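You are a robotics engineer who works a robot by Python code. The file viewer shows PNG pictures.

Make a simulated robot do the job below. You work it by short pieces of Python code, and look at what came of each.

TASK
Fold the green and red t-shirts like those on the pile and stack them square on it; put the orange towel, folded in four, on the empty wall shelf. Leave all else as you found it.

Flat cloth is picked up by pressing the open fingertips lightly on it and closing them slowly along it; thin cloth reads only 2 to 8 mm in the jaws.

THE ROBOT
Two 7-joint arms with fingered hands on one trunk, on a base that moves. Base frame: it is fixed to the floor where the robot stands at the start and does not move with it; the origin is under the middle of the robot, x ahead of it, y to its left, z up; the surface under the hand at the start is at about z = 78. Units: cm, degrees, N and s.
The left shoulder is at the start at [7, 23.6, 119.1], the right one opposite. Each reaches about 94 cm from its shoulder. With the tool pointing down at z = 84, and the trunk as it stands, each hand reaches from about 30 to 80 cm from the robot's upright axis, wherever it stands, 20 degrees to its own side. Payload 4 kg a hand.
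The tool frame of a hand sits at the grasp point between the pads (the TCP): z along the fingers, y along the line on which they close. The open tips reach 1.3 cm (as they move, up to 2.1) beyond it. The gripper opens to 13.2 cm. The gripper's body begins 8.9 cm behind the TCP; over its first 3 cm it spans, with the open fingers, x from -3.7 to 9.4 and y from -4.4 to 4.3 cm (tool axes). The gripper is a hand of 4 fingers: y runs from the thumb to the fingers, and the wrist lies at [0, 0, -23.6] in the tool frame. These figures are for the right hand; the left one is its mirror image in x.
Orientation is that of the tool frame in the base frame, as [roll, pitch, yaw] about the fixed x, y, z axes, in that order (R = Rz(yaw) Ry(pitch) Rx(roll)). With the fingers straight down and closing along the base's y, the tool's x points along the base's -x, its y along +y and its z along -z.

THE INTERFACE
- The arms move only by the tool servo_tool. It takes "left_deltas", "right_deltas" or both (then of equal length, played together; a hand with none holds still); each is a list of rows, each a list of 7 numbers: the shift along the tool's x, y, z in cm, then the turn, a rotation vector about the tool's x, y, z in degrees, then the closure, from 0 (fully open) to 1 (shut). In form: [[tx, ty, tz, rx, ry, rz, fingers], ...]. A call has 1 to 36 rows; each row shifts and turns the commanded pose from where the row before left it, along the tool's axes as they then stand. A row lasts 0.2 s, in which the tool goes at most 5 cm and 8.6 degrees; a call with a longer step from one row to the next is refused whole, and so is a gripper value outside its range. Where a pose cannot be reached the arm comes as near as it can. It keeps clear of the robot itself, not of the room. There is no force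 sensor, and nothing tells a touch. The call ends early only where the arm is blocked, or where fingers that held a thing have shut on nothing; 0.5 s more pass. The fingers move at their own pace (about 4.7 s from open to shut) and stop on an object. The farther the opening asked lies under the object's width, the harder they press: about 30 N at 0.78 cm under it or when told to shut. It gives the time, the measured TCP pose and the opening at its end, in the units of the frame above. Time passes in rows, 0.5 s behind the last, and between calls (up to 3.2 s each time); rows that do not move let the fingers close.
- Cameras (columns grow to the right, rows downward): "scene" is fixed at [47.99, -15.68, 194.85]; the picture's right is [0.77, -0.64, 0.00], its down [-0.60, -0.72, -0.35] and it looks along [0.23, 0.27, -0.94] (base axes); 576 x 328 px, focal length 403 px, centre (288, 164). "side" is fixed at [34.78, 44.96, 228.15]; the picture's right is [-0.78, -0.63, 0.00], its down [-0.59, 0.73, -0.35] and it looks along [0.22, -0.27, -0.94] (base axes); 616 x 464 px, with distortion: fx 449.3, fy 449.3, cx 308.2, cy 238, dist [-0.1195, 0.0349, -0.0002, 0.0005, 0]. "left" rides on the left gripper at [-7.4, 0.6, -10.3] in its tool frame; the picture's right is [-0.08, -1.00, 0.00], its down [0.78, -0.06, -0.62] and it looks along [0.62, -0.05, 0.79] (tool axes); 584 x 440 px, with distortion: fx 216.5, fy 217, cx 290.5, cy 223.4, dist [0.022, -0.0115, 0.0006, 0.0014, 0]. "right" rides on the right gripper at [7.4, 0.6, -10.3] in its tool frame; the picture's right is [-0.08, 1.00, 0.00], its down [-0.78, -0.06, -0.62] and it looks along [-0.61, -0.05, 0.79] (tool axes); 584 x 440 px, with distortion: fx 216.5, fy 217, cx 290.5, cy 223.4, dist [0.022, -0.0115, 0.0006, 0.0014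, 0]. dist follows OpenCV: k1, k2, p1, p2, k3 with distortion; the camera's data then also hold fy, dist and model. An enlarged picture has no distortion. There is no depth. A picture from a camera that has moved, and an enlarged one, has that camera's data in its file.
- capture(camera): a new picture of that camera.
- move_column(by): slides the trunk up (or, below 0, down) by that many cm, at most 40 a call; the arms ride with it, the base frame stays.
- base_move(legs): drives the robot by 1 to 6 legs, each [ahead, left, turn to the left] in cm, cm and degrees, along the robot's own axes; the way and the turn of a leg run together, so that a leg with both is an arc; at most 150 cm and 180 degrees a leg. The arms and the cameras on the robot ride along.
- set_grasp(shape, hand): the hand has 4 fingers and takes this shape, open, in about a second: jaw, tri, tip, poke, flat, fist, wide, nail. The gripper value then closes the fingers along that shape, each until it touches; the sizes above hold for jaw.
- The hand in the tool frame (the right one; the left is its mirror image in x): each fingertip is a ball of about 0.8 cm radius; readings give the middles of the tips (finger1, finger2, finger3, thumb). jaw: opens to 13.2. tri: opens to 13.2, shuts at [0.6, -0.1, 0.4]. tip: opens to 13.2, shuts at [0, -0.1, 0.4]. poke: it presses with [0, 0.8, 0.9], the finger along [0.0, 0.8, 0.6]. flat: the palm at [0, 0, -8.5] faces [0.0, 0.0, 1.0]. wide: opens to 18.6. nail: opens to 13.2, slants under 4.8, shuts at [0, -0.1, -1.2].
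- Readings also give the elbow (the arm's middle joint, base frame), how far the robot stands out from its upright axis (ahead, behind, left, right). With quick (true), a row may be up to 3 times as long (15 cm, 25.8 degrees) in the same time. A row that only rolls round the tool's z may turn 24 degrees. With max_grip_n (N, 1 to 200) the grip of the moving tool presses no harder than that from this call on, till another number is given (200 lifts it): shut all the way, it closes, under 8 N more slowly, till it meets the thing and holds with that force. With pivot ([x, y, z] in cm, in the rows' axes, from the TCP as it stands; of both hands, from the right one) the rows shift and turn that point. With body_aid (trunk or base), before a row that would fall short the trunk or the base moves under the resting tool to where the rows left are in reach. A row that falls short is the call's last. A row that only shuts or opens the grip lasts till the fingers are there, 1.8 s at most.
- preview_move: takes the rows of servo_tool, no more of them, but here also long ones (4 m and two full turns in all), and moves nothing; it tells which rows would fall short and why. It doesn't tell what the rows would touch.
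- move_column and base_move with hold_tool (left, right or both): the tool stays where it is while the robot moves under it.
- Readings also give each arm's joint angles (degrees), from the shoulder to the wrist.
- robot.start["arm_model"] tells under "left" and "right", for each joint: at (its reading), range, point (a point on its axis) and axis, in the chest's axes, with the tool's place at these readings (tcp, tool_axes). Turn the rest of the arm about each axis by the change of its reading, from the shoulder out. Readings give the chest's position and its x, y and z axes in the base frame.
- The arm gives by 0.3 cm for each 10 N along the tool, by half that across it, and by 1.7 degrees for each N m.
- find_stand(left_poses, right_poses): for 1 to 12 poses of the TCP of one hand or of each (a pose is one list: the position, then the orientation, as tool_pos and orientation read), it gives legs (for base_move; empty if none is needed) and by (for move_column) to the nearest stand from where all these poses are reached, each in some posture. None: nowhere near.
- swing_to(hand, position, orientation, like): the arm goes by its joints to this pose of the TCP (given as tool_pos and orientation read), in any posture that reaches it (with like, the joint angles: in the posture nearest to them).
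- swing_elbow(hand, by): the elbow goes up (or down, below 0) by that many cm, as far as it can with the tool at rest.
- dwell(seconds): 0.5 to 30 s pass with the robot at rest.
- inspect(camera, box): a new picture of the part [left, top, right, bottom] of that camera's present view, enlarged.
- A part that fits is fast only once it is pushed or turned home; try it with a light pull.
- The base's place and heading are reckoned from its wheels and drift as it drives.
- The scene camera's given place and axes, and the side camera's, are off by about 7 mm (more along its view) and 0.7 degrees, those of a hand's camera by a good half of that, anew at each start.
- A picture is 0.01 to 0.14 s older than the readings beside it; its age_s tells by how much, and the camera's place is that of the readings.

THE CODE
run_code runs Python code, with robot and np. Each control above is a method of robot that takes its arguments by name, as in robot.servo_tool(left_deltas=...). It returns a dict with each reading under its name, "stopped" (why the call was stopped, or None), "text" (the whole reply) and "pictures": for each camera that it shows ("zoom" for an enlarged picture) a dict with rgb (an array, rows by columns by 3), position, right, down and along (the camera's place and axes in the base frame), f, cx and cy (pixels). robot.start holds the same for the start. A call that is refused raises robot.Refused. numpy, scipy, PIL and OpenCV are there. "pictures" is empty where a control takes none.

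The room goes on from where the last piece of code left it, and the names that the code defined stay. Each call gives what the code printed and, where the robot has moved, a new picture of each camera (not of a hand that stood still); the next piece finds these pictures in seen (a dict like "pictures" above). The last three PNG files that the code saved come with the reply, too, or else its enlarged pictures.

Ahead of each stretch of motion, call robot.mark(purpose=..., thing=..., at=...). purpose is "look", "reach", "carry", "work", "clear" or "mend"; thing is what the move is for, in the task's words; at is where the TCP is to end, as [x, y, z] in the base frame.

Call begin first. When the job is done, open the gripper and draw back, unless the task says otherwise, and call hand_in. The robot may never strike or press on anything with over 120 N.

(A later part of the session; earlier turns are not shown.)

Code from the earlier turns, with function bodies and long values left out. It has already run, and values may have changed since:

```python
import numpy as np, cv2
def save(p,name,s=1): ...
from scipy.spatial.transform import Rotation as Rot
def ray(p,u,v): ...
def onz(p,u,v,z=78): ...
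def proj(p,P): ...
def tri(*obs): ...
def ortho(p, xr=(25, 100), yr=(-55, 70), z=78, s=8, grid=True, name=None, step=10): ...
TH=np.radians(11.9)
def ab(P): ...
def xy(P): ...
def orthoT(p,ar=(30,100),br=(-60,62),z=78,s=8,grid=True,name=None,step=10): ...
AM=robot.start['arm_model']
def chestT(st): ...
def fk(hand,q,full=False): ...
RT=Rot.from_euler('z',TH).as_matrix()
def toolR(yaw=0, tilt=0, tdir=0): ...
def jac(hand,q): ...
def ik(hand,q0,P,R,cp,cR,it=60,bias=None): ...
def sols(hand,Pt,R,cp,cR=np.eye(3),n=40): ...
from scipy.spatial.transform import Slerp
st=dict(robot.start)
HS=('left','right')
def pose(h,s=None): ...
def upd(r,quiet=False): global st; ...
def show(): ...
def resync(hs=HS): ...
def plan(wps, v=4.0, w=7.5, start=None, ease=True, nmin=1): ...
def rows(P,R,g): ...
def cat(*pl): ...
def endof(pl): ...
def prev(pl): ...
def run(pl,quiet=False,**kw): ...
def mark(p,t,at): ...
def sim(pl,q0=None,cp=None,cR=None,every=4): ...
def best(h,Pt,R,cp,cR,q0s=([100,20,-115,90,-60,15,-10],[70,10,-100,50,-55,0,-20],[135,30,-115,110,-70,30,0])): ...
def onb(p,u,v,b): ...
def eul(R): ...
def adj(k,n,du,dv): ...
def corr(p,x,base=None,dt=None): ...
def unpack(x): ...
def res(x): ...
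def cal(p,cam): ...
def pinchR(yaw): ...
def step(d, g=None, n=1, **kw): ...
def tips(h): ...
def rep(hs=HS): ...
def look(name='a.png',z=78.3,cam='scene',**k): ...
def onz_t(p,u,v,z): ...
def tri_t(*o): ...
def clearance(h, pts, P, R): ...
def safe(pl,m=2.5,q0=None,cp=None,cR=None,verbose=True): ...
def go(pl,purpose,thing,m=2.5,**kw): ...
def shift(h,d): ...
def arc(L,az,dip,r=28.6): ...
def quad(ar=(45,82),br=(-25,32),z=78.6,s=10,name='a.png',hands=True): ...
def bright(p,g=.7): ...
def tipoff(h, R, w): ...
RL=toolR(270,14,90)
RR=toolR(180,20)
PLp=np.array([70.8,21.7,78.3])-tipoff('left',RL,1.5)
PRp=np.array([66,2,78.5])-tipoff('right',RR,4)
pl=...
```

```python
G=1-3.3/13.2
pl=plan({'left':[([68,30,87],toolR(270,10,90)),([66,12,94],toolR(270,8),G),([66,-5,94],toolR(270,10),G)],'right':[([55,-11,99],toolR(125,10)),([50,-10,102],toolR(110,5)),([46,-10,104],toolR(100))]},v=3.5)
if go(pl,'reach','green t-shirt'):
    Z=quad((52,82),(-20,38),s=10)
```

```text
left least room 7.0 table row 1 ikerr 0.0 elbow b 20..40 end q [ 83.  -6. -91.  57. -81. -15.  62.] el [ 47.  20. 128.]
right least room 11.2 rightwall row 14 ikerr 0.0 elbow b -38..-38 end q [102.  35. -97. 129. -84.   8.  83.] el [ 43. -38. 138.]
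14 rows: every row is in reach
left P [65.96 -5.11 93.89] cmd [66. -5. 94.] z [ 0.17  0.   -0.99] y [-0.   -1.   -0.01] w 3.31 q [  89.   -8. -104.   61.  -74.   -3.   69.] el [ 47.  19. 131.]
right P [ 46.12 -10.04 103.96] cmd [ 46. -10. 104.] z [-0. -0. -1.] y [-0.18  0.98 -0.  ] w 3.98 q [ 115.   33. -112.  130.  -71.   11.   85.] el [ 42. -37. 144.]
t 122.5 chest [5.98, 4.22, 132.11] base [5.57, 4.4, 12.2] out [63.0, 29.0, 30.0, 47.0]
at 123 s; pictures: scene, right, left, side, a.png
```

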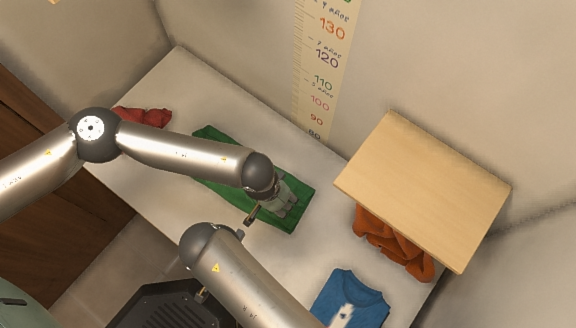

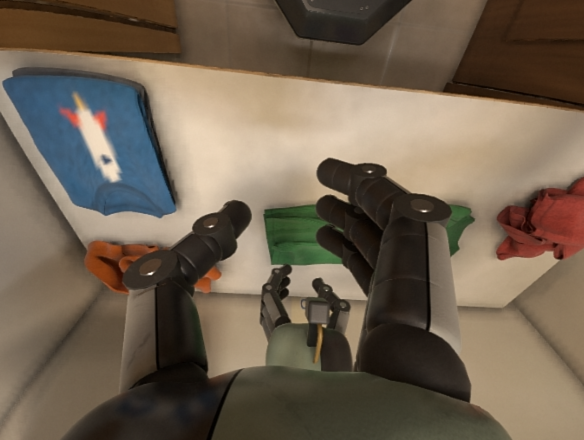

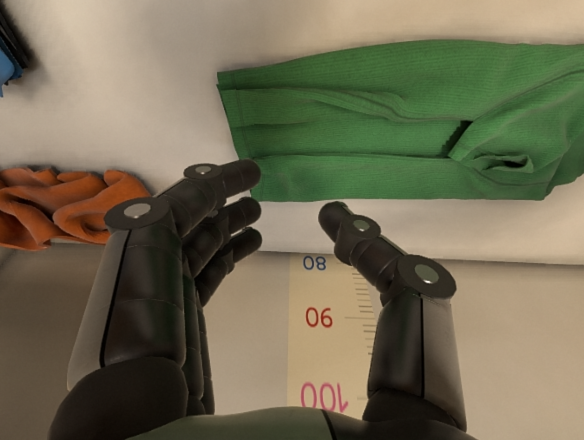

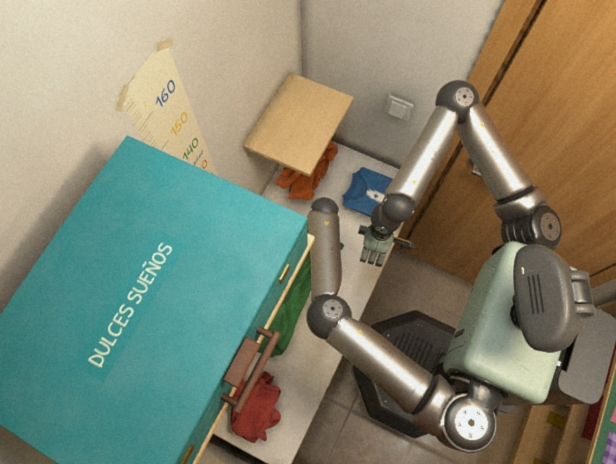

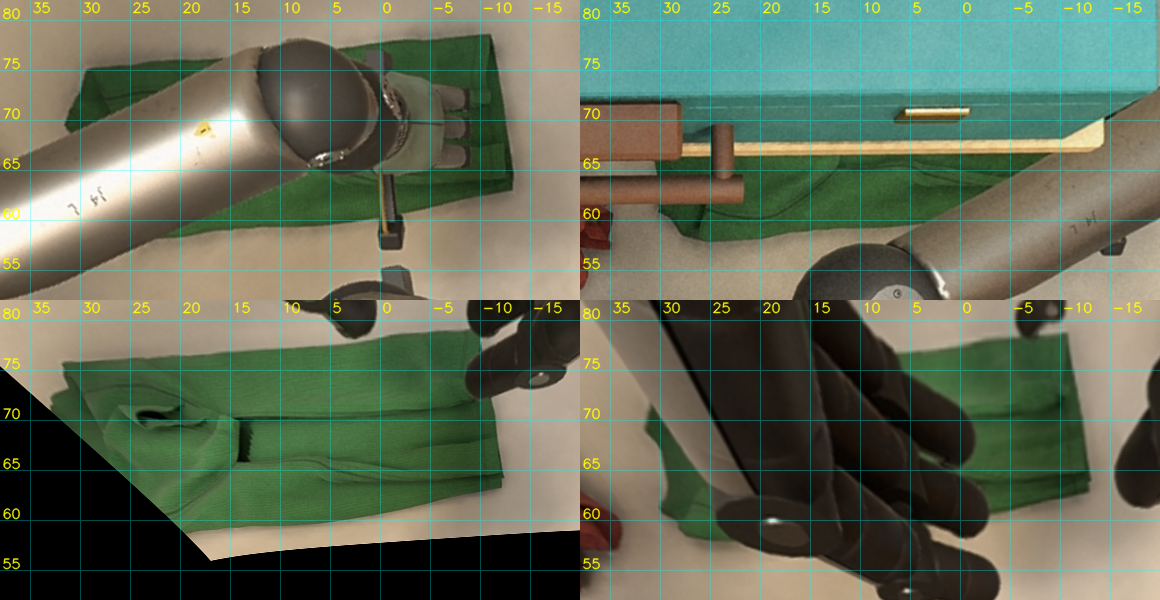

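```python
mark('reach','green t-shirt',[70,-9,79.5])
upd(robot.move_column(by=-11),True);resync()
ax=np.array([np.cos(np.radians(96.5)),np.sin(np.radians(96.5)),0])
Pp=np.array([70.3,-12.2,79.4])+3.2*ax;Rp=toolR(276.5,1.5,276.5)
pl=plan({'left':[(Pp+[0,0,1.6],Rp),(Pp,Rp)]},v=1.2)
if go(pl,'reach','green t-shirt',quiet=True):
    rep(['left']);a1=robot.capture(camera='left')['pictures']['left']
    mark('work','green t-shirt',Pp+1.5*ax)
    step({'left':1.5*ax},g=1.0,n=8,max_grip_n=12);rep(['left']);print(st['left_fingertips'])
    a=robot.inspect(camera='left',box=[150,60,420,290])['pictures']['zoom']
    save(np.hstack([bright(a1),bright(a)]),'a.png')
```

```text
left least room 4.9 table row 8 ikerr 3.6 elbow b 11..18 end q [  95.  -23. -147.   43.  -37.   42.   93.] el [ 45.  11. 121.]
8 rows: left hand would fall short: row 4, 5, 6 (row 4: joint 2 at its end (1 is at the shoulder); short by 0.8 cm and 2.0 degrees; no clear posture reaches the last pose from here; it does with the base 10.0 cm ahead and 0.0 to the left; it does with the tool turned by [5.0, -14.0, 0.0] degrees about the base axes; with body_aid the robot looks for a place from which the rows are in reach)
NOT RUN
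at 124 s; pictures: scene, right, left, side
```

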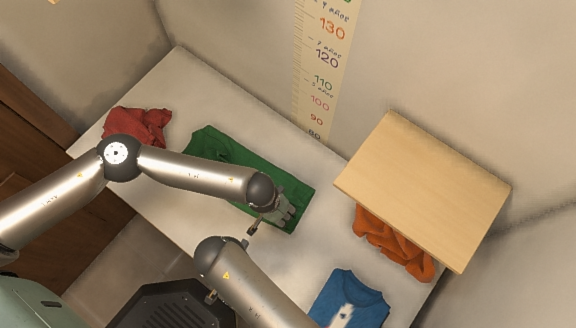

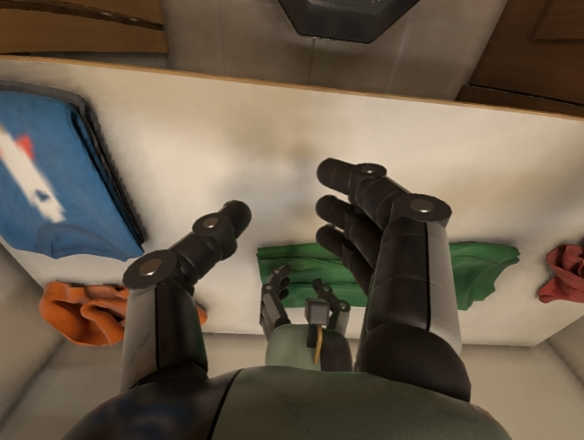

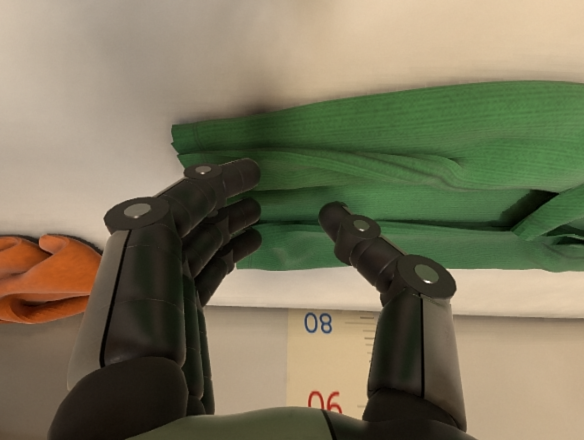

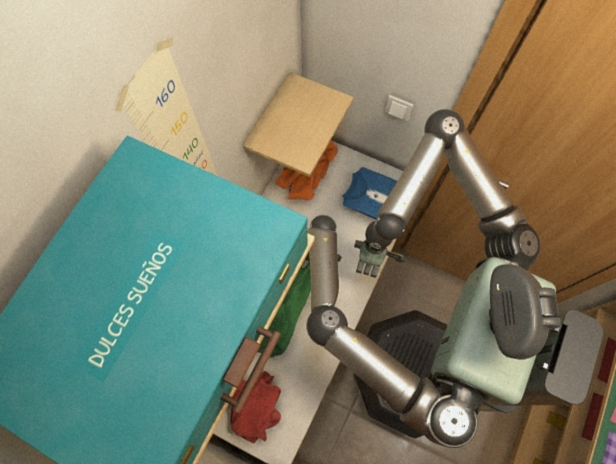

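```python
mark('reach','green t-shirt',Pp)
upd(robot.base_move(legs=[[1,0,-10]],hold_tool='left'));resync()
pl=plan({'left':[(Pp+[0,0,1.6],Rp),(Pp,Rp)]},v=1.2)
if go(pl,'reach','green t-shirt',quiet=True):
    rep(['left']);a1=robot.capture(camera='left')['pictures']['left']
    mark('work','green t-shirt',Pp+1.5*ax)
    step({'left':1.5*ax},g=1.0,n=8,max_grip_n=12);rep(['left']);print(st['left_fingertips'])
    a=robot.inspect(camera='left',box=[150,60,420,290])['pictures']['zoom']
    save(np.hstack([bright(a1),bright(a)]),'a.png')
```

```text
left P [66.  -4.9 83. ] cmd [65.91 -5.04 83.02] z [ 0.18  0.   -0.98] y [ 0. -1. -0.] w 3.31 q [  89.    9. -102.   78.  -76.   -9.   79.] el [ 53.  22. 120.]
right P [ 44.29 -16.68  92.94] cmd [46.07 -9.95 92.94] z [-0.01 -0.   -1.  ] y [-0.01  1.   -0.  ] w 3.98 q [ 115.   33. -112.  130.  -70.   11.   85.] el [ 36. -42. 133.]
t 126.6 chest [6.9, 4.35, 121.15] base [6.56, 4.43, 2.0] out [63.0, 29.0, 33.0, 47.0]
left least room 3.8 wallshelf row 6 ikerr 0.0 elbow b 11..21 end q [  84.   -8. -106.   36.  -75.   10.   62.] el [ 50.  11. 117.]
8 rows: every row is in reach
left [70.03 -9.05 79.71] cmd [69.94 -9.02 79.4 ] ori [178.5, 0.0, 18.4] w 3.38 tipz [0.5  0.53 0.52 0.34] chest 120.86
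left [69.81 -7.61 79.54] cmd [69.77 -7.53 79.4 ] ori [178.3, 0.1, 18.3] w 0.92 tipz [0.34 0.4  0.26 0.  ] chest 120.83
[[-2.3, 0.84, 0.34], [0.01, 1.13, 0.4], [2.26, 0.79, 0.26], [-0.06, -0.73, 0.0]]
Traceback (most recent call last):
  File "code55", line 10, in <module>
    save(np.hstack([bright(a1),bright(a)]),'a.png')
         ~~~~~~~~~^^^^^^^^^^^^^^^^^^^^^^^^
ValueError: all the input array dimensions except for the concatenation axis must match exactly, but along dimension 0, the array at index 0 has size 440 and the array at index 1 has size 443
at 131 s; pictures: scene, right, left, side, 201_zoom.png
```

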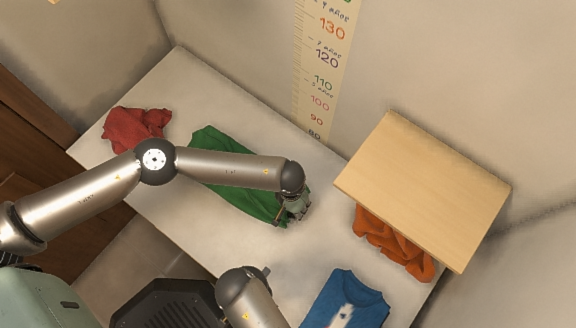

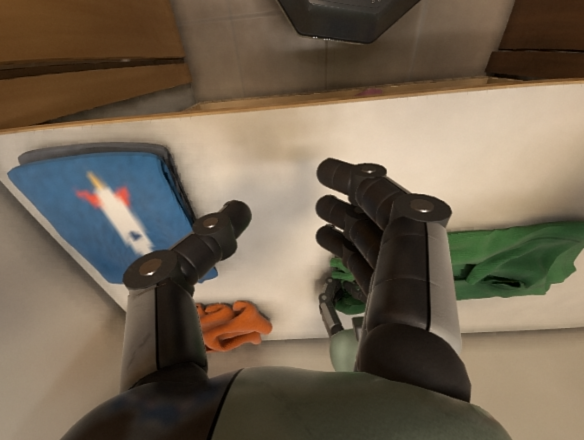

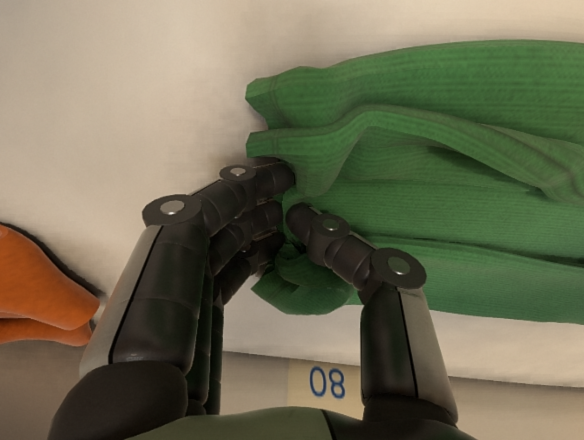

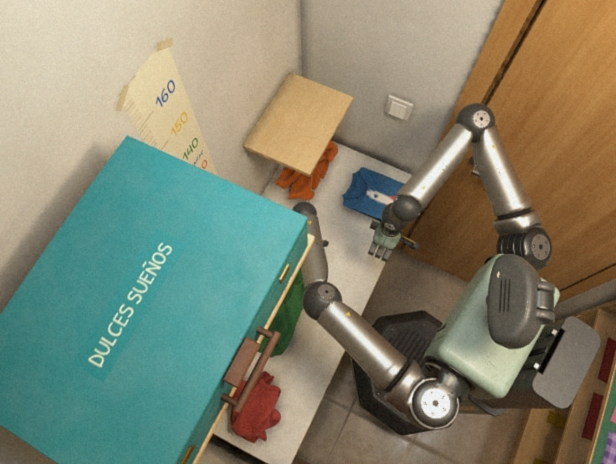

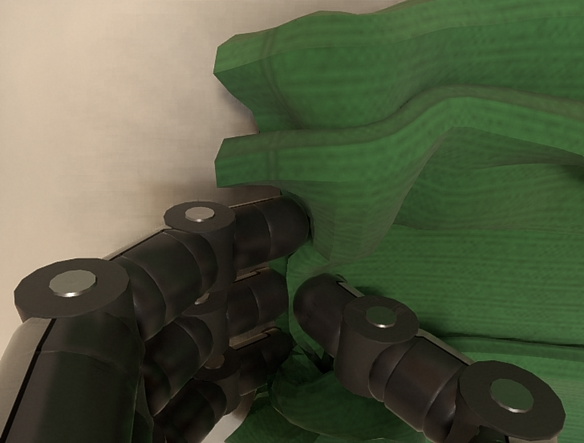

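```python
def side_by(*ims):
    H=max(i.shape[0] for i in ims);return np.hstack([np.pad(i,((0,H-i.shape[0]),(0,0),(0,0))) for i in ims])
O=np.array([70.3,-12.2,0])
L=[(O+s*ax+[0,0,z],toolR(276.5,t,276.5)) for s,z,t in [(6.5,84,5),(14,89,14),(24,90,24),(33,86.5,32),(37,82.6,35)]]
pl=plan({'left':L},v=2.8)
if go(pl,'work','green t-shirt'):
    print(st['left_fingertips']);Z=quad((52,82),(-5,38),s=13)
```

```text
left least room -0.4 knob1 row 16 ikerr 0.0 elbow b 15..53 end q [  82.   68. -101.   92.  -48.   23.   44.] el [ 39.  53. 118.]
16 rows: every row is in reach
NOT RUN
at 131 s; pictures: scene, side
```

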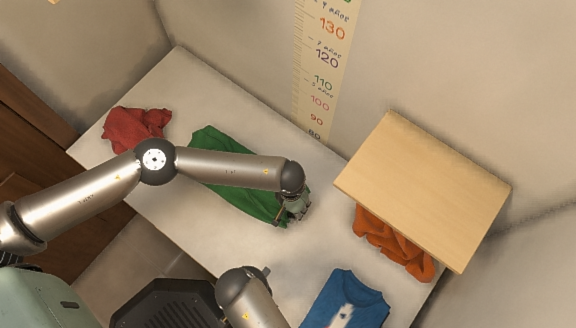

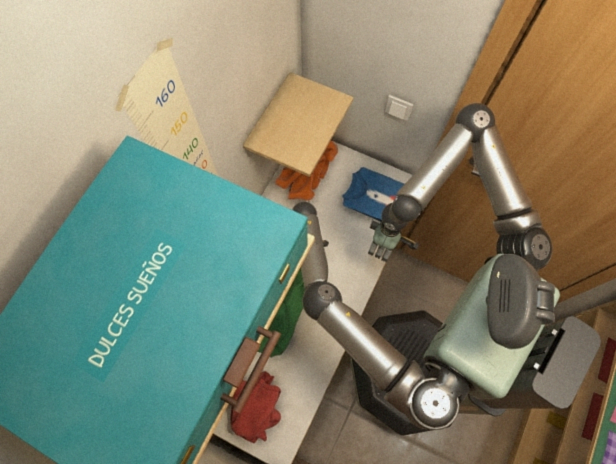

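```python
L=[(O+s*ax+[0,0,z],toolR(276.5,t,276.5)) for s,z,t in [(6.5,84,4),(14,89,9),(24,90,14),(33,86.5,17),(37,82.6,18)]]
pl=plan({'left':L},v=2.8)
if go(pl,'work','green t-shirt'):
    print(st['left_fingertips']);Z=quad((52,82),(-5,38),s=13)
```

```text
left least room 3.9 knob1 row 16 ikerr 0.0 elbow b 15..50 end q [  89.   60. -104.   95.  -61.   10.   51.] el [ 42.  50. 120.]
16 rows: every row is in reach
left P [66.11 24.55 82.52] cmd [66.11 24.56 82.6 ] z [ 0.04 -0.31 -0.95] y [ 0.11 -0.94  0.31] w 0.0 q [  92.   60. -108.   96.  -59.   10.   52.] el [ 42.  50. 121.]
right P [ 44.33 -16.54  92.93] cmd [ 44.29 -16.68  92.94] z [-0.01 -0.01 -1.  ] y [-0.01  1.   -0.01] w 3.98 q [ 115.   32. -113.  130.  -70.   11.   85.] el [ 36. -42. 133.]
t 135.2 chest [6.88, 4.51, 121.19] base [6.56, 4.43, 2.0] out [59.0, 29.0, 60.0, 47.0]
[[-2.32, 0.18, 0.18], [0.04, 1.21, 0.57], [2.24, 0.1, 0.25], [0.01, -0.47, 0.25]]
at 135 s; pictures: scene, left, side, a.png
```

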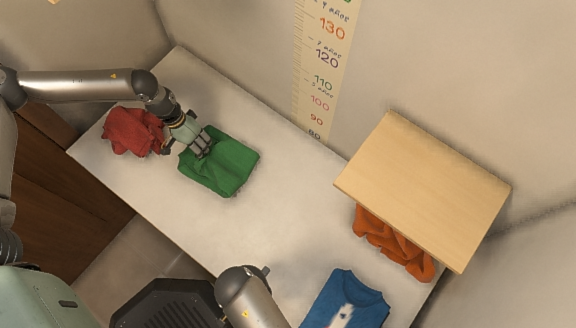

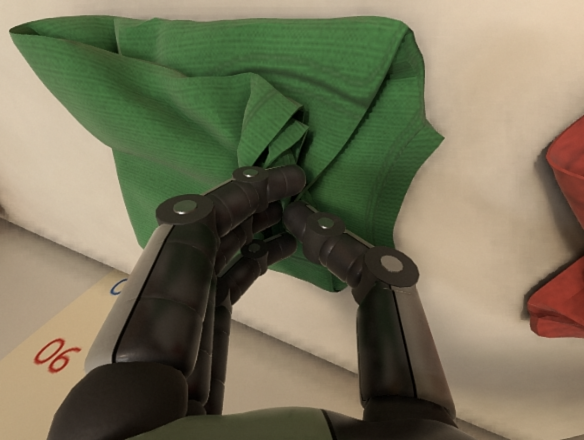

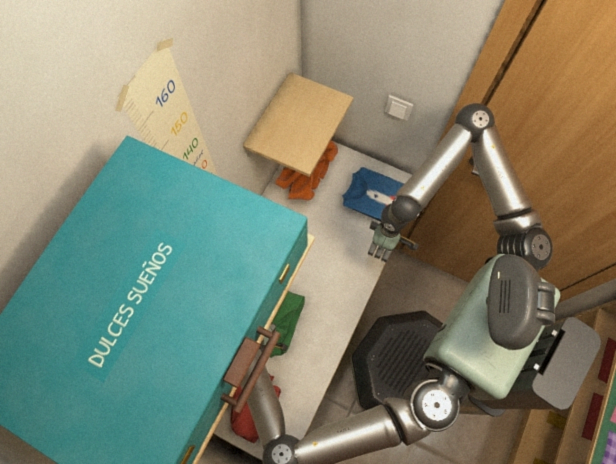

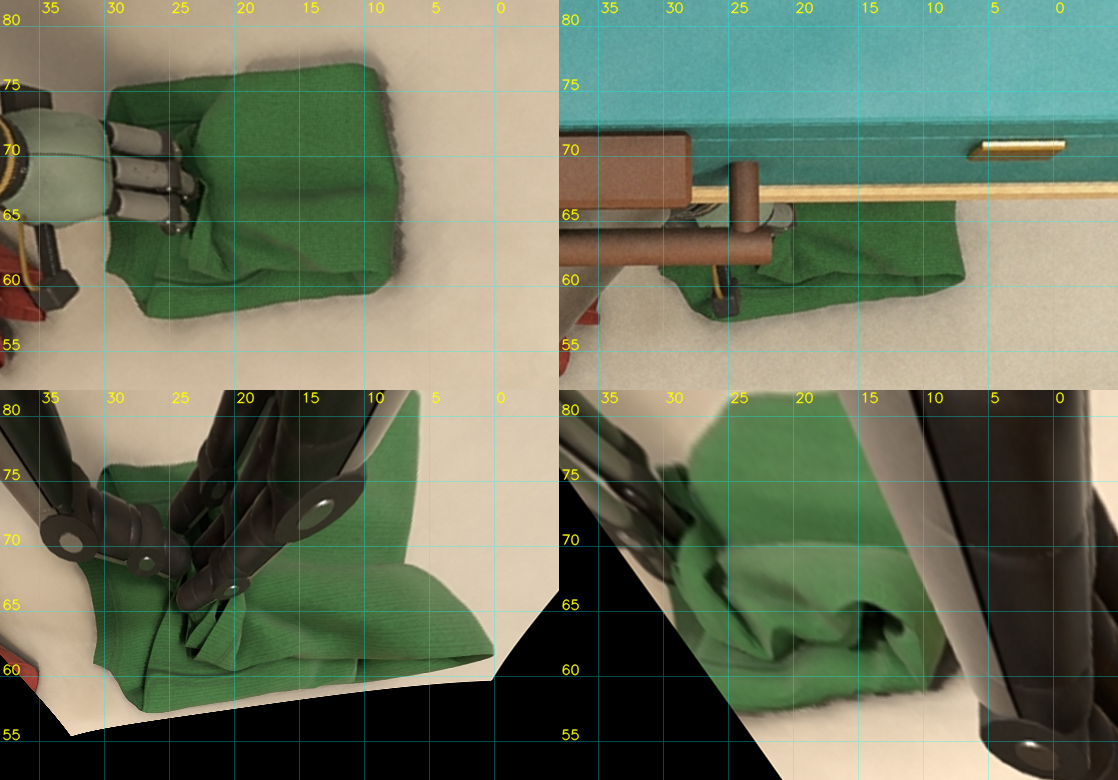

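```python
G=1-4/13.2
p1=plan({'left':[(O+39.5*ax+[0,0,82.0],toolR(276.5,2,276.5),G)]},nmin=7,ease=False)
p2=plan({'left':[(O+43.5*ax+[0,0,81.9],toolR(276.5,8,96.5)),(O+43*ax+[-2,0,88],toolR(276.5,8,96.5)),([58,28,98],toolR(276.5,10))]},v=2,start=endof(p1))
pl=cat(p1,p2)
if go(pl,'clear','green t-shirt'):
    Z=quad((52,82),(0,38),s=14)
    a=robot.inspect(camera='scene',box=[170,115,275,205])['pictures']['zoom'];save(bright(a),'b.png',1.6)
```

```text
left least room 4.3 leftwall row 20 ikerr 0.0 elbow b 45..52 end q [ 122.   65. -113.  126.  -84.    5.   75.] el [ 38.  52. 129.]
20 rows: every row is in reach
left P [58.07 28.02 97.92] cmd [58. 28. 98.] z [ 0.18  0.   -0.98] y [ 0.11 -0.99  0.02] w 3.96 q [ 128.   64. -121.  127.  -80.    6.   76.] el [ 38.  52. 131.]
right P [ 44.34 -16.55  92.93] cmd [ 44.29 -16.68  92.94] z [-0.01 -0.01 -1.  ] y [-0.01  1.   -0.01] w 3.98 q [ 115.   32. -113.  130.  -70.   11.   85.] el [ 36. -42. 133.]
t 139.9 chest [6.81, 4.52, 121.23] base [6.56, 4.43, 2.0] out [50.0, 29.0, 62.0, 47.0]
at 140 s; pictures: scene, left, side, a.png, b.png
```

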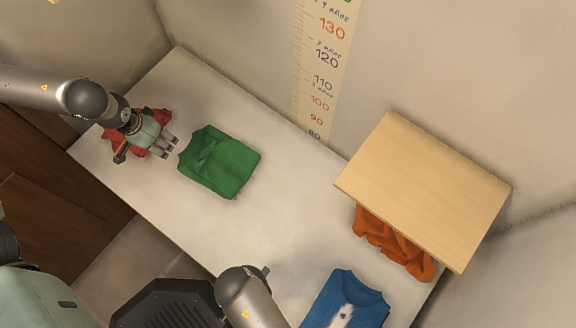

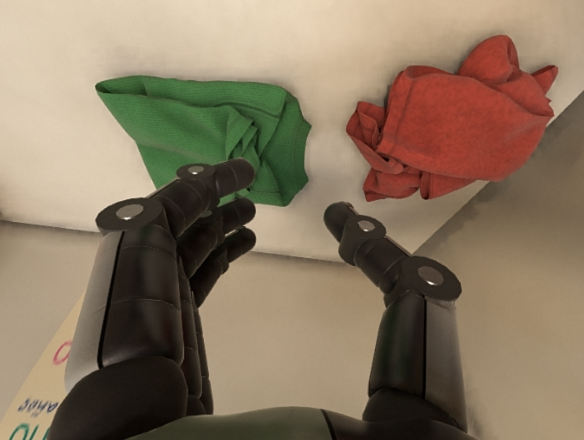

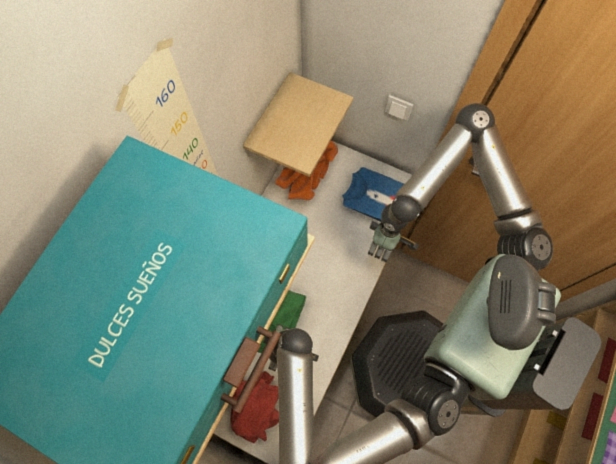

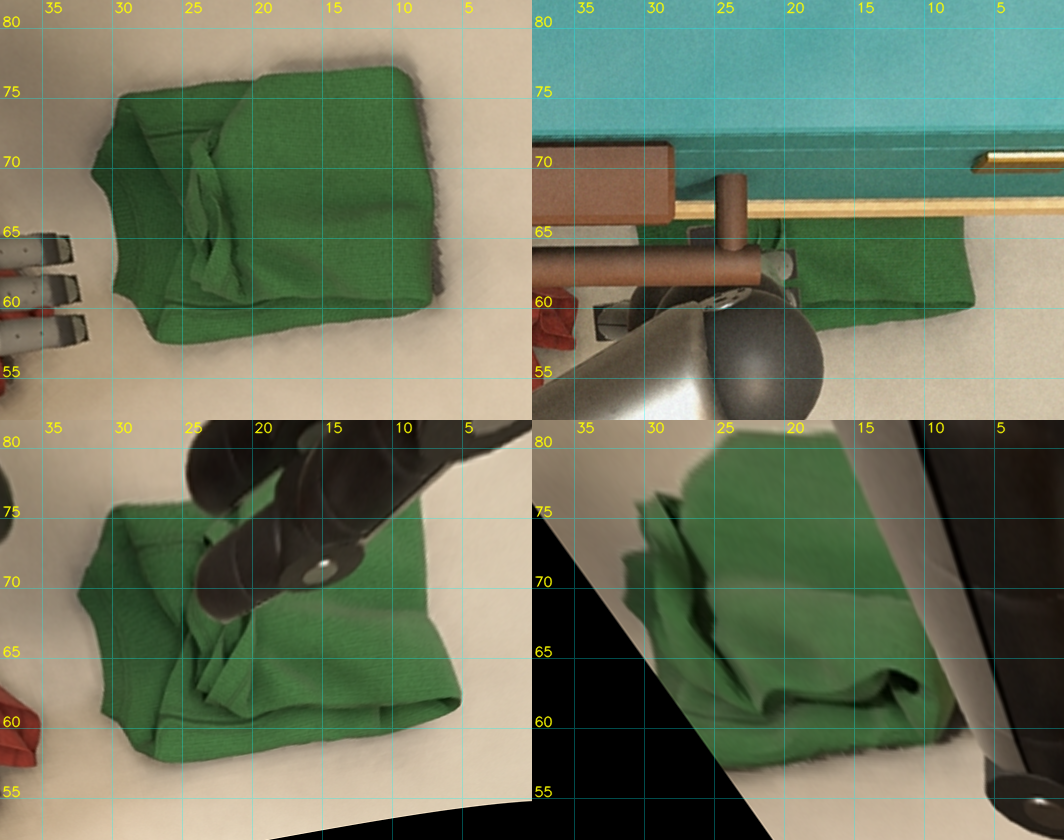

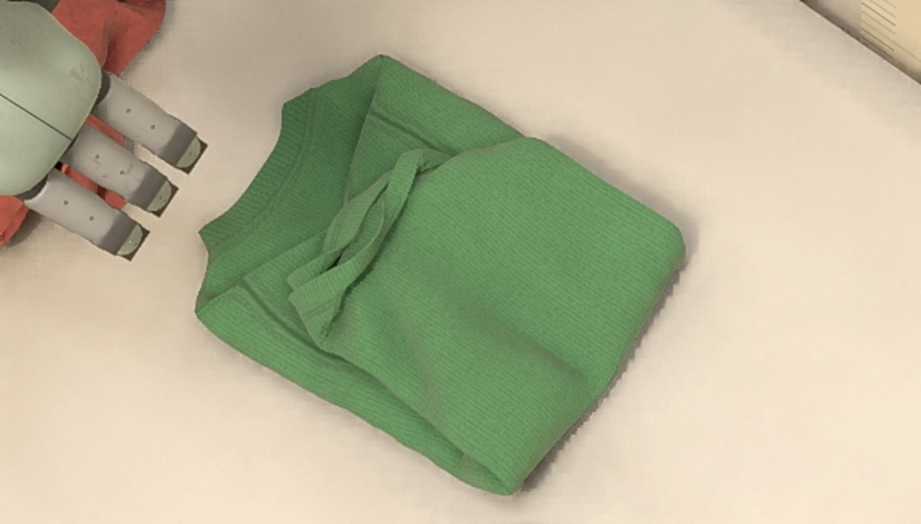

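```python
a=robot.inspect(camera='left',box=[180,80,300,190])['pictures']['zoom'];save(bright(a),'a.png',1.7)
b=robot.inspect(camera='scene',box=[188,132,236,172])['pictures']['zoom'];save(bright(b),'b.png',1.9)
c=robot.inspect(camera='right',box=[450,205,584,310])['pictures']['zoom'];save(bright(c),'c.png',1.6)
```

```text
at 140 s; pictures: a.png, b.png, c.png
```

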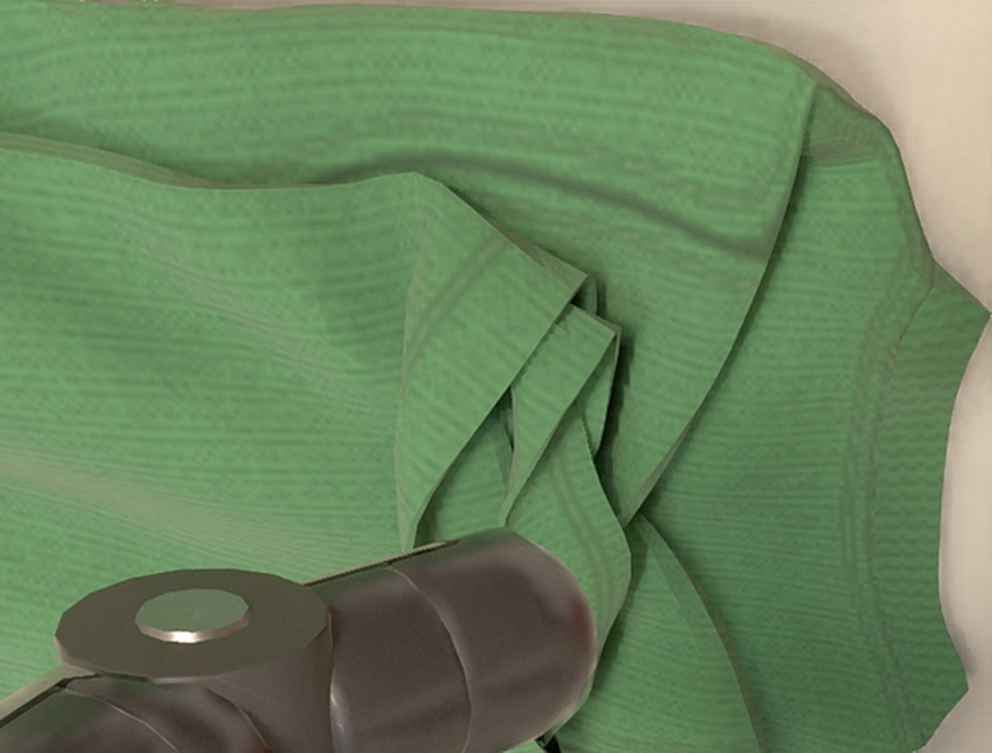

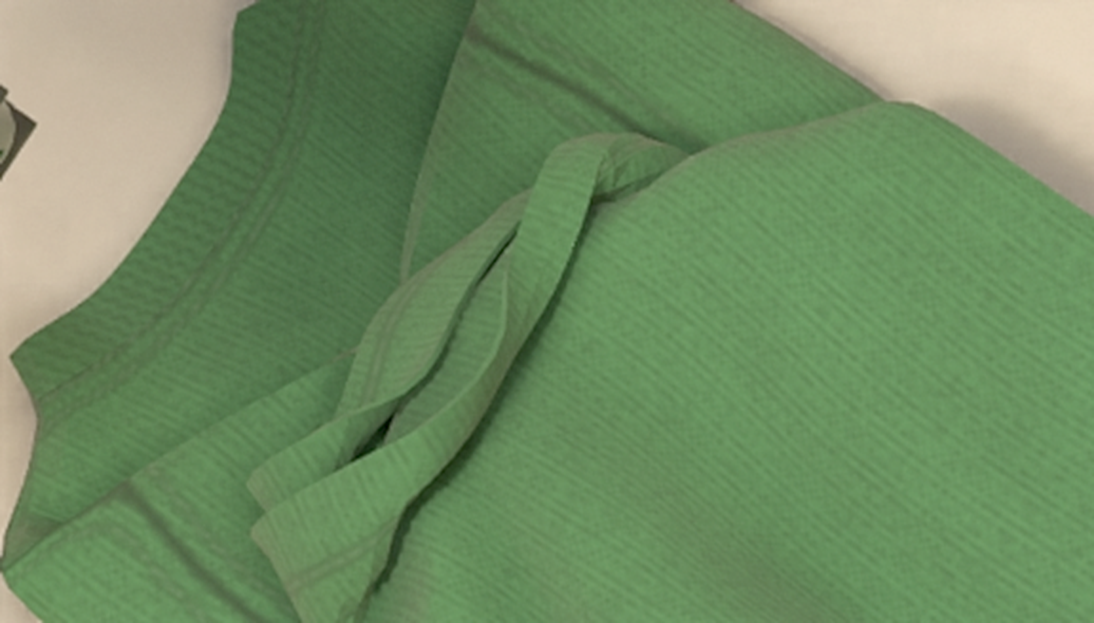

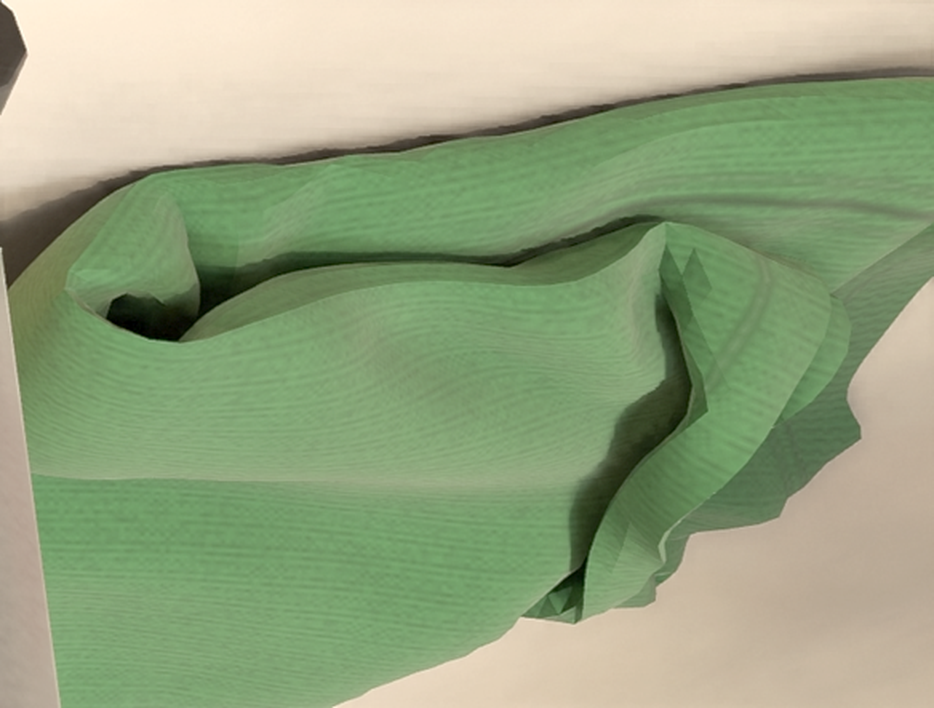

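```python
def basepose(a,b,hd,zs):
    R=Rot.from_euler('z',TH+np.radians(hd)).as_matrix();return xy(np.array([a,b,0.]))+R@np.array([.35,0,0])+[0,0,zs],R
def evalpath(h,q0,W,cp,cR,n=6):
    lo,hi=np.array(AM[h]['range']).T
    q=np.array(q0,float);w=(99,'');em=0;jm=99;eb=[]
    for k in range(len(W)-1):
        sl=Slerp([0,1],Rot.from_matrix([W[k][1],W[k+1][1]]))
        for t in np.linspace(0,1,n+1)[1:]:
            P=np.array(W[k][0])*(1-t)+np.array(W[k+1][0])*t;R=sl(t).as_matrix()
            q,e,pts=ik(h,q,xy(P),R,cp,cR);d=clearance(h,pts,P,R);w=min(w,d);em=max(em,e);jm=min(jm,np.minimum(q-lo,hi-q).min());eb.append(ab(pts[3])[1])
    return w,em,jm,q,ab(pts[3]),min(eb),max(eb)
Wp=[([60,-5,104],toolR(120,15)),([63,-25,106],toolR(165,35)),([68,-38,101],toolR(180,42)),([62,-38,95],toolR(180,45)),([54,-38,88],toolR(180,48)),([46,-38,84],toolR(180,50)),([41,-38,88],toolR(180,50))]
for a,b,hd,zs in [(7,3,5,121),(7,3,5,135),(7,3,5,145),(7,10,0,135),(7,10,-15,135),(-3,8,0,135),(-3,8,-15,135),(-3,8,-15,125),(-3,12,-25,135),(0,14,-10,140),(-8,8,-15,130)]:
    cp,cR=basepose(a,b,hd,zs)
    q,e,_=ik('right',[90,15,-110,80,-65,-5,40],xy(np.array(Wp[0][0],float)),Wp[0][1],cp,cR)
    w,em,jm,q,el,e0,e1=evalpath('right',q,Wp,cp,cR)
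    print((a,b,hd,zs),'room %.1f %s'%w,'err %.1f margin %.0f'%(em,jm),q.round(0),el.round(0),round(e0))
```

```text
(7, 3, 5, 121) room -5.5 rightwall err 1.2 margin 0 [  94.  147. -131.  144.  -14.  -16. -118.] [-10. -43. 117.] -55
(7, 3, 5, 135) room -5.2 rightwall err 0.0 margin 0 [  53.   88. -147.  125.   62.  -25. -117.] [ 20. -55. 131.] -55
(7, 3, 5, 145) room -2.7 rightwall err 0.0 margin 0 [  41.   66. -147.  103.   73.  -32. -105.] [ 27. -50. 132.] -52
(7, 10, 0, 135) room 0.8 rightwall err 0.0 margin 0 [  67.   98. -146.  118.   40.  -15. -110.] [ 10. -48. 134.] -49
(7, 10, -15, 135) room -0.0 rightwall err 0.0 margin 4 [  77.   82. -143.  116.   26.  -19. -108.] [  4. -49. 131.] -49
(-3, 8, 0, 135) room -1.1 rightwall err 0.0 margin 1 [  79.   88. -146.  114.   29.  -24. -101.] [  7. -50. 132.] -50
(-3, 8, -15, 135) room -1.3 rightwall err 0.0 margin 0 [  86.   65. -147.  109.   22.  -27.  -92.] [  5. -51. 131.] -51
(-3, 8, -15, 125) room -2.3 rightwall err 0.0 margin 7 [ 100.   80. -140.  122.   -1.  -27.  -92.] [ -3. -52. 124.] -52
(-3, 12, -25, 135) room 2.0 lever err 0.0 margin 0 [  89.   51. -147.   99.   18.  -20.  -84.] [  3. -46. 132.] -46
(0, 14, -10, 140) room 2.3 lever err 0.0 margin 0 [  75.   72. -147.   99.   32.  -16.  -93.] [  8. -45. 134.] -45
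(-8, 8, -15, 130) room -1.1 rightwall err 0.0 margin 0 [  97.   63. -147.  110.   11.  -27.  -83.] [  2. -50. 130.] -50
at 140 s; pictures: none, as the robot has not moved
```

```python
Wp=[([68,9,90],toolR(-83.5,6,96.5)),([68.3,9.5,79.7],toolR(-83.5,6,96.5)),([66,16,92],toolR(-83.5,15,60)),([64,14,105],toolR(-70,25,20)),([62,-10,107],toolR(-30,40)),([64,-30,106],toolR(0,50)),([68,-38,101],toolR(0,55)),([62,-38,95],toolR(0,58)),([54,-38,88],toolR(0,60)),([46,-38,84],toolR(0,60)),([41,-38,86],toolR(0,60))]
for a,b,hd,zs in [(7.3,3,-10,121),(7.3,3,0,121),(7.3,3,0,130),(7.3,3,0,138),(7.3,3,8,130),(7.3,3,8,138),(7.3,3,15,140),(7.3,8,0,135),(4,3,8,132)]:
    cp,cR=basepose(a,b,hd,zs)
    q0,e,_=ik('right',[40,-5,-15,55,10,-70,85],xy(np.array(Wp[0][0],float)),Wp[0][1],cp,cR)
    w,em,jm,q,el,e0,e1=evalpath('right',q0,Wp,cp,cR)
    print((a,b,hd,zs),'room %.1f %s'%w,'err %.1f margin %.0f'%(em,jm),q0.round(0),q.round(0),el.round(0),round(e0))
```

```text
(7.3, 3, -10, 121) room 2.4 lever err 4.5 margin 0 [  46.  -23.  -40.   67.   46. -113.   76.] [   3.  -23.   41.  140.   84. -115. -134.] [ 16. -11.  88.] -24
(7.3, 3, 0, 121) room 4.1 lever err 3.8 margin 0 [  42.  -23.  -13.   71.   -5. -115.  113.] [   3.  -23.   53.  144.   84. -115. -133.] [18. -9. 88.] -26
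(7.3, 3, 0, 130) room 3.4 lever err 1.5 margin 0 [  38.  -19.  -22.   65.   20. -105.   94.] [  69.   -7.  146.  128.   -0. -115. -145.] [ 46. -19. 115.] -28
(7.3, 3, 0, 138) room 4.4 lever err 0.0 margin 0 [ 36. -20. -19.  55.  18. -93.  93.] [-21. -19.  67. 109. -67. -17.  -2.] [  4. -12. 106.] -29
(7.3, 3, 8, 130) room 4.5 lever err 1.9 margin 0 [  34.  -12.  -19.   75.   21. -110.   94.] [  67.    1.  147.  129.    3. -115. -146.] [ 48. -17. 114.] -26
(7.3, 3, 8, 138) room 4.5 lever err 0.2 margin 0 [ 31. -13. -16.  67.  20. -98.  93.] [  54.    1.  146.  112.   20. -115. -160.] [ 44. -18. 115.] -33
(7.3, 3, 15, 140) room 4.5 lever err 0.7 margin 0 [ 26.  -8. -11.  73.  20. -98.  92.] [  47.    5.  147.  108.   30. -115. -165.] [ 44. -17. 115.] -35
(7.3, 8, 0, 135) room 4.5 lever err 0.0 margin 0 [  33.  -16.  -18.   66.   17. -101.   91.] [  48.  -11.  123.  112.   39. -115. -160.] [ 39. -12. 111.] -22
(4, 3, 8, 132) room 4.5 lever err 0.0 margin 0 [  38.  -14.  -15.   64.   19. -103.   93.] [  64.    0.  145.  123.    7. -115. -148.] [ 44. -17. 115.] -27
at 140 s; pictures: none, as the robot has not moved
```

```python
Wp=[([48,0,102],toolR(82,6,82)),([58,-20,104],toolR(135,22)),([64,-34,104],toolR(172,36)),([68,-38,101],toolR(180,40)),([62,-38,95],toolR(180,42)),([54,-38,88],toolR(180,42)),([46,-38,84],toolR(180,42)),([41,-38,86],toolR(180,42))]
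for a,b,hd,zs in [(-12,8,-10,143),(-10,8,-10,146),(-12,10,-15,143),(-12,8,0,143),(-14,6,-10,140)]:
    cp,cR=basepose(a,b,hd,zs)
    q0,e,_=ik('right',[80,5,-110,60,-65,0,70],xy(np.array(Wp[0][0],float)),Wp[0][1],cp,cR)
    w,em,jm,q,el,e0,e1=evalpath('right',q0,Wp,cp,cR)
    print((a,b,hd,zs),'room %.1f %s'%w,'err %.1f margin %.0f'%(em,jm),q0.round(0),q.round(0),el.round(0),round(e0))
def simbase(h,b0,b1,n=8):
    q=np.array(st[h+'_joint angles'],float);P,R=pose(h);w=(99,'')
    for t in np.linspace(0,1,n+1)[1:]:
        cp,cR=basepose(*(np.array(b0)*(1-t)+np.array(b1)*t));q,e,pts=ik(h,q,xy(P),R,cp,cR);w=min(w,clearance(h,pts,P,R))
    print(h,'held: room %.1f %s'%w,'err %.1f'%e,q.round(0),ab(pts[3]).round(0));return w[0]
def basenow():
    x,y,hd=st['robot x, y, heading'];A=ab(np.array([x,y,0.]));return np.array([A[0],A[1],hd-11.9,st['chest position'][2]])
def simride(b1,hs=HS,n=8):
    b0=basenow();out=99
    for h in hs:
        q=np.array(st[h+'_joint angles'],float);w=(99,'')
        for t in np.linspace(0,1,n+1):
            cp,cR=basepose(*(b0*(1-t)+np.array(b1)*t));P,R,pts,_=fk(h,q,True);P=ab(cR@P+cp);w=min(w,clearance(h,pts@cR.T+cp,P,cR@R))
        print(h,'riding: room %.1f %s'%w,'tcp',P.round(1));out=min(out,w[0])
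    return out
print(basenow());simbase('left',basenow(),[7.3,3,5,121]);simride([7.3,3,5,121],['right'])
```

```text
(-12, 8, -10, 143) room 2.7 lever err 0.0 margin 0 [  88.   -0. -108.   57.  -68.   11.   57.] [  78.   47. -147.   84.   14.  -21.  -69.] [ 10. -45. 135.] -45
(-10, 8, -10, 146) room 2.6 lever err 0.0 margin 0 [  85.    2. -108.   62.  -66.    7.   60.] [  73.   46. -147.   81.   18.  -22.  -69.] [ 12. -44. 136.] -44
(-12, 10, -15, 143) room 3.2 lever err 1.6 margin 0 [  87.   -7. -110.   49.  -68.   15.   52.] [  78.   41. -147.   78.   13.  -17.  -67.] [  8. -42. 135.] -42
(-12, 8, 0, 143) room 2.3 lever err 0.0 margin 0 [  88.   17. -106.   73.  -68.    6.   65.] [  76.   61. -147.   89.   19.  -23.  -73.] [ 12. -45. 136.] -45
(-14, 6, -10, 140) room 2.6 lever err 0.0 margin 0 [  90.   -6. -109.   47.  -71.   16.   55.] [  83.   46. -147.   88.    9.  -23.  -66.] [  9. -46. 135.] -46
[  7.33   2.98  -9.9  121.23]
left held: room 4.7 leftwall err 0.0 [ 120.   41. -117.  114.  -71.    9.   72.] [ 35.  50. 134.]
right riding: room 6.8 rightwall tcp [48.  -6.8 92.9]
at 140 s; pictures: none, as the robot has not moved
```

```python
mark('reach','green t-shirt',[68.2,8.5,79.6])
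upd(robot.base_move(legs=[[0,0,15]],hold_tool='left'),True);resync()
Pp=np.array([68.2,8.5,79.5]);Rp=toolR(96.5,6,96.5);G=1-4.1/13.2
pl=plan({'right':[([62,4,90],toolR(96.5,6,96.5),G),(Pp+[0,-.3,3.5],Rp,G)],'left':[([59,31,97],toolR(276.5,12)),([62,33,95],toolR(276.5,14))]},v=3.5)
if go(pl,'reach','green t-shirt'):
    print(tips('right'));Z=quad((54,80),(0,26),z=79.5,s=18)
```

```text
right least room 8.5 table row 9 ikerr 0.0 elbow b -32..-16 end q [  97.    3. -120.   65.  -60.   21.   65.] el [ 51. -16. 124.]
left least room 4.9 leftwall row 7 ikerr 0.0 elbow b 50..52 end q [ 118.   45. -121.  108.  -66.    4.   62.] el [ 34.  52. 132.]
9 rows: every row is in reach
left P [61.97 33.02 94.97] cmd [62. 33. 95.] z [ 0.24  0.   -0.97] y [ 0.11 -0.99  0.03] w 3.98 q [ 118.   45. -120.  108.  -67.    3.   63.] el [ 34.  52. 132.]
right P [68.22  8.22 83.05] cmd [68.2  8.2 83. ] z [-0.01  0.11 -0.99] y [-0.11  0.99  0.11] w 4.03 q [  97.    4. -119.   67.  -60.   20.   66.] el [ 51. -16. 124.]
t 145.5 chest [6.88, 4.68, 121.14] base [6.37, 4.42, 17.2] out [66.0, 29.0, 54.0, 31.0]
[[65.68 10.8  82.93]
 [67.85 10.94 82.88]
 [70.17 11.29 82.85]
 [68.5   5.37 82.34]]
at 145 s; pictures: scene, right, left, side, a.png
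```

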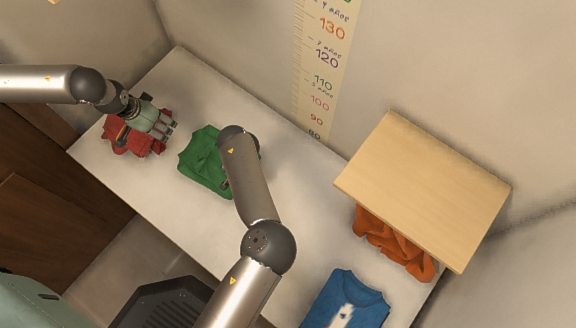

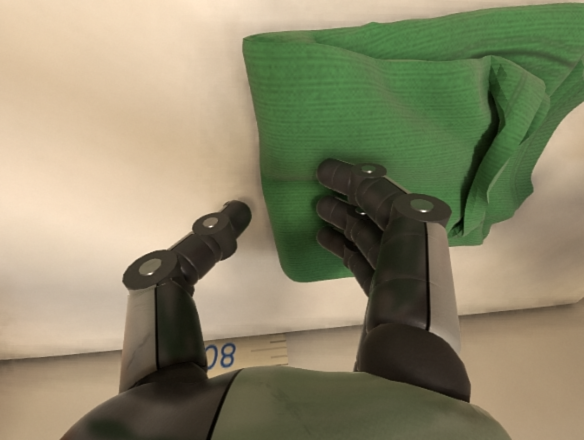

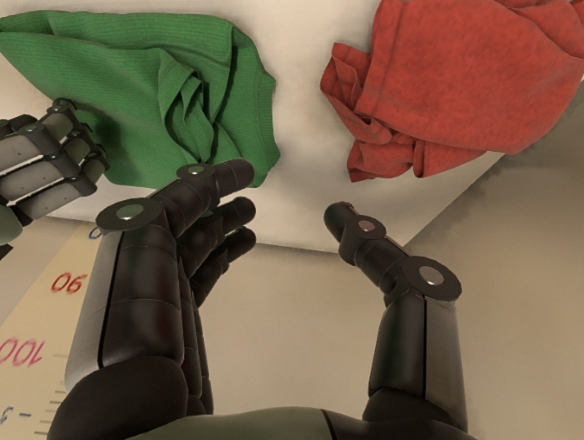

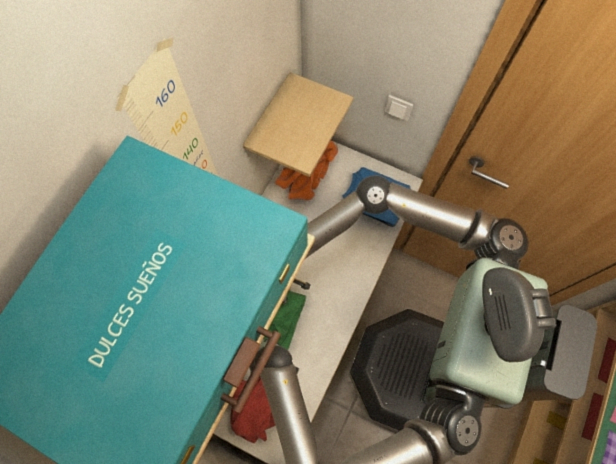

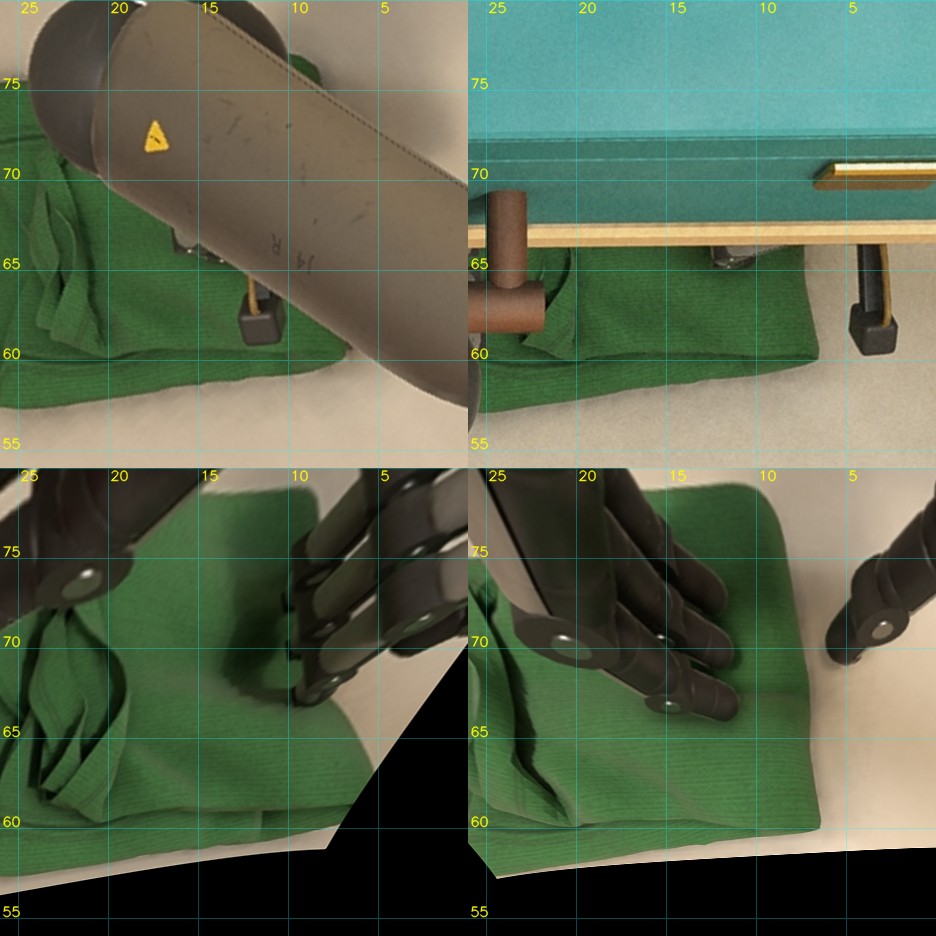

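```python
mark('reach','green t-shirt',[68.3,8.2,79.5])
step({'right':[.1,0,-3.5]},n=4);rep(['right']);a1=robot.capture(camera='right')['pictures']['right']
mark('work','green t-shirt',[68.1,10,79.6])
step({'right':1.9*ax+[0,0,.15]},g=1.0,n=9,max_grip_n=14);rep(['right']);print(st['right_fingertips'])
a=robot.inspect(camera='right',box=[170,40,440,300])['pictures']['zoom'];b=robot.inspect(camera='left',box=[0,0,200,220])['pictures']['zoom']
save(side_by(bright(a1),bright(a)),'a.png');save(bright(b),'b.png',1.3)
```

```text
right [68.32  8.25 79.83] cmd [68.3  8.2 79.5] ori [173.7, 0.3, -161.6] w 4.03 tipz [0.42 0.47 0.51 0.25] chest 121.15
right [68.12 10.03 79.81] cmd [68.08 10.09 79.65] ori [173.8, 0.2, -161.7] w 1.03 tipz [0.38 0.41 0.27 0.02] chest 121.6
[[2.29, 0.94, 0.38], [-0.04, 1.19, 0.41], [-2.25, 0.82, 0.27], [-0.05, -0.66, 0.02]]
at 149 s; pictures: scene, right, side, a.png, b.png
```

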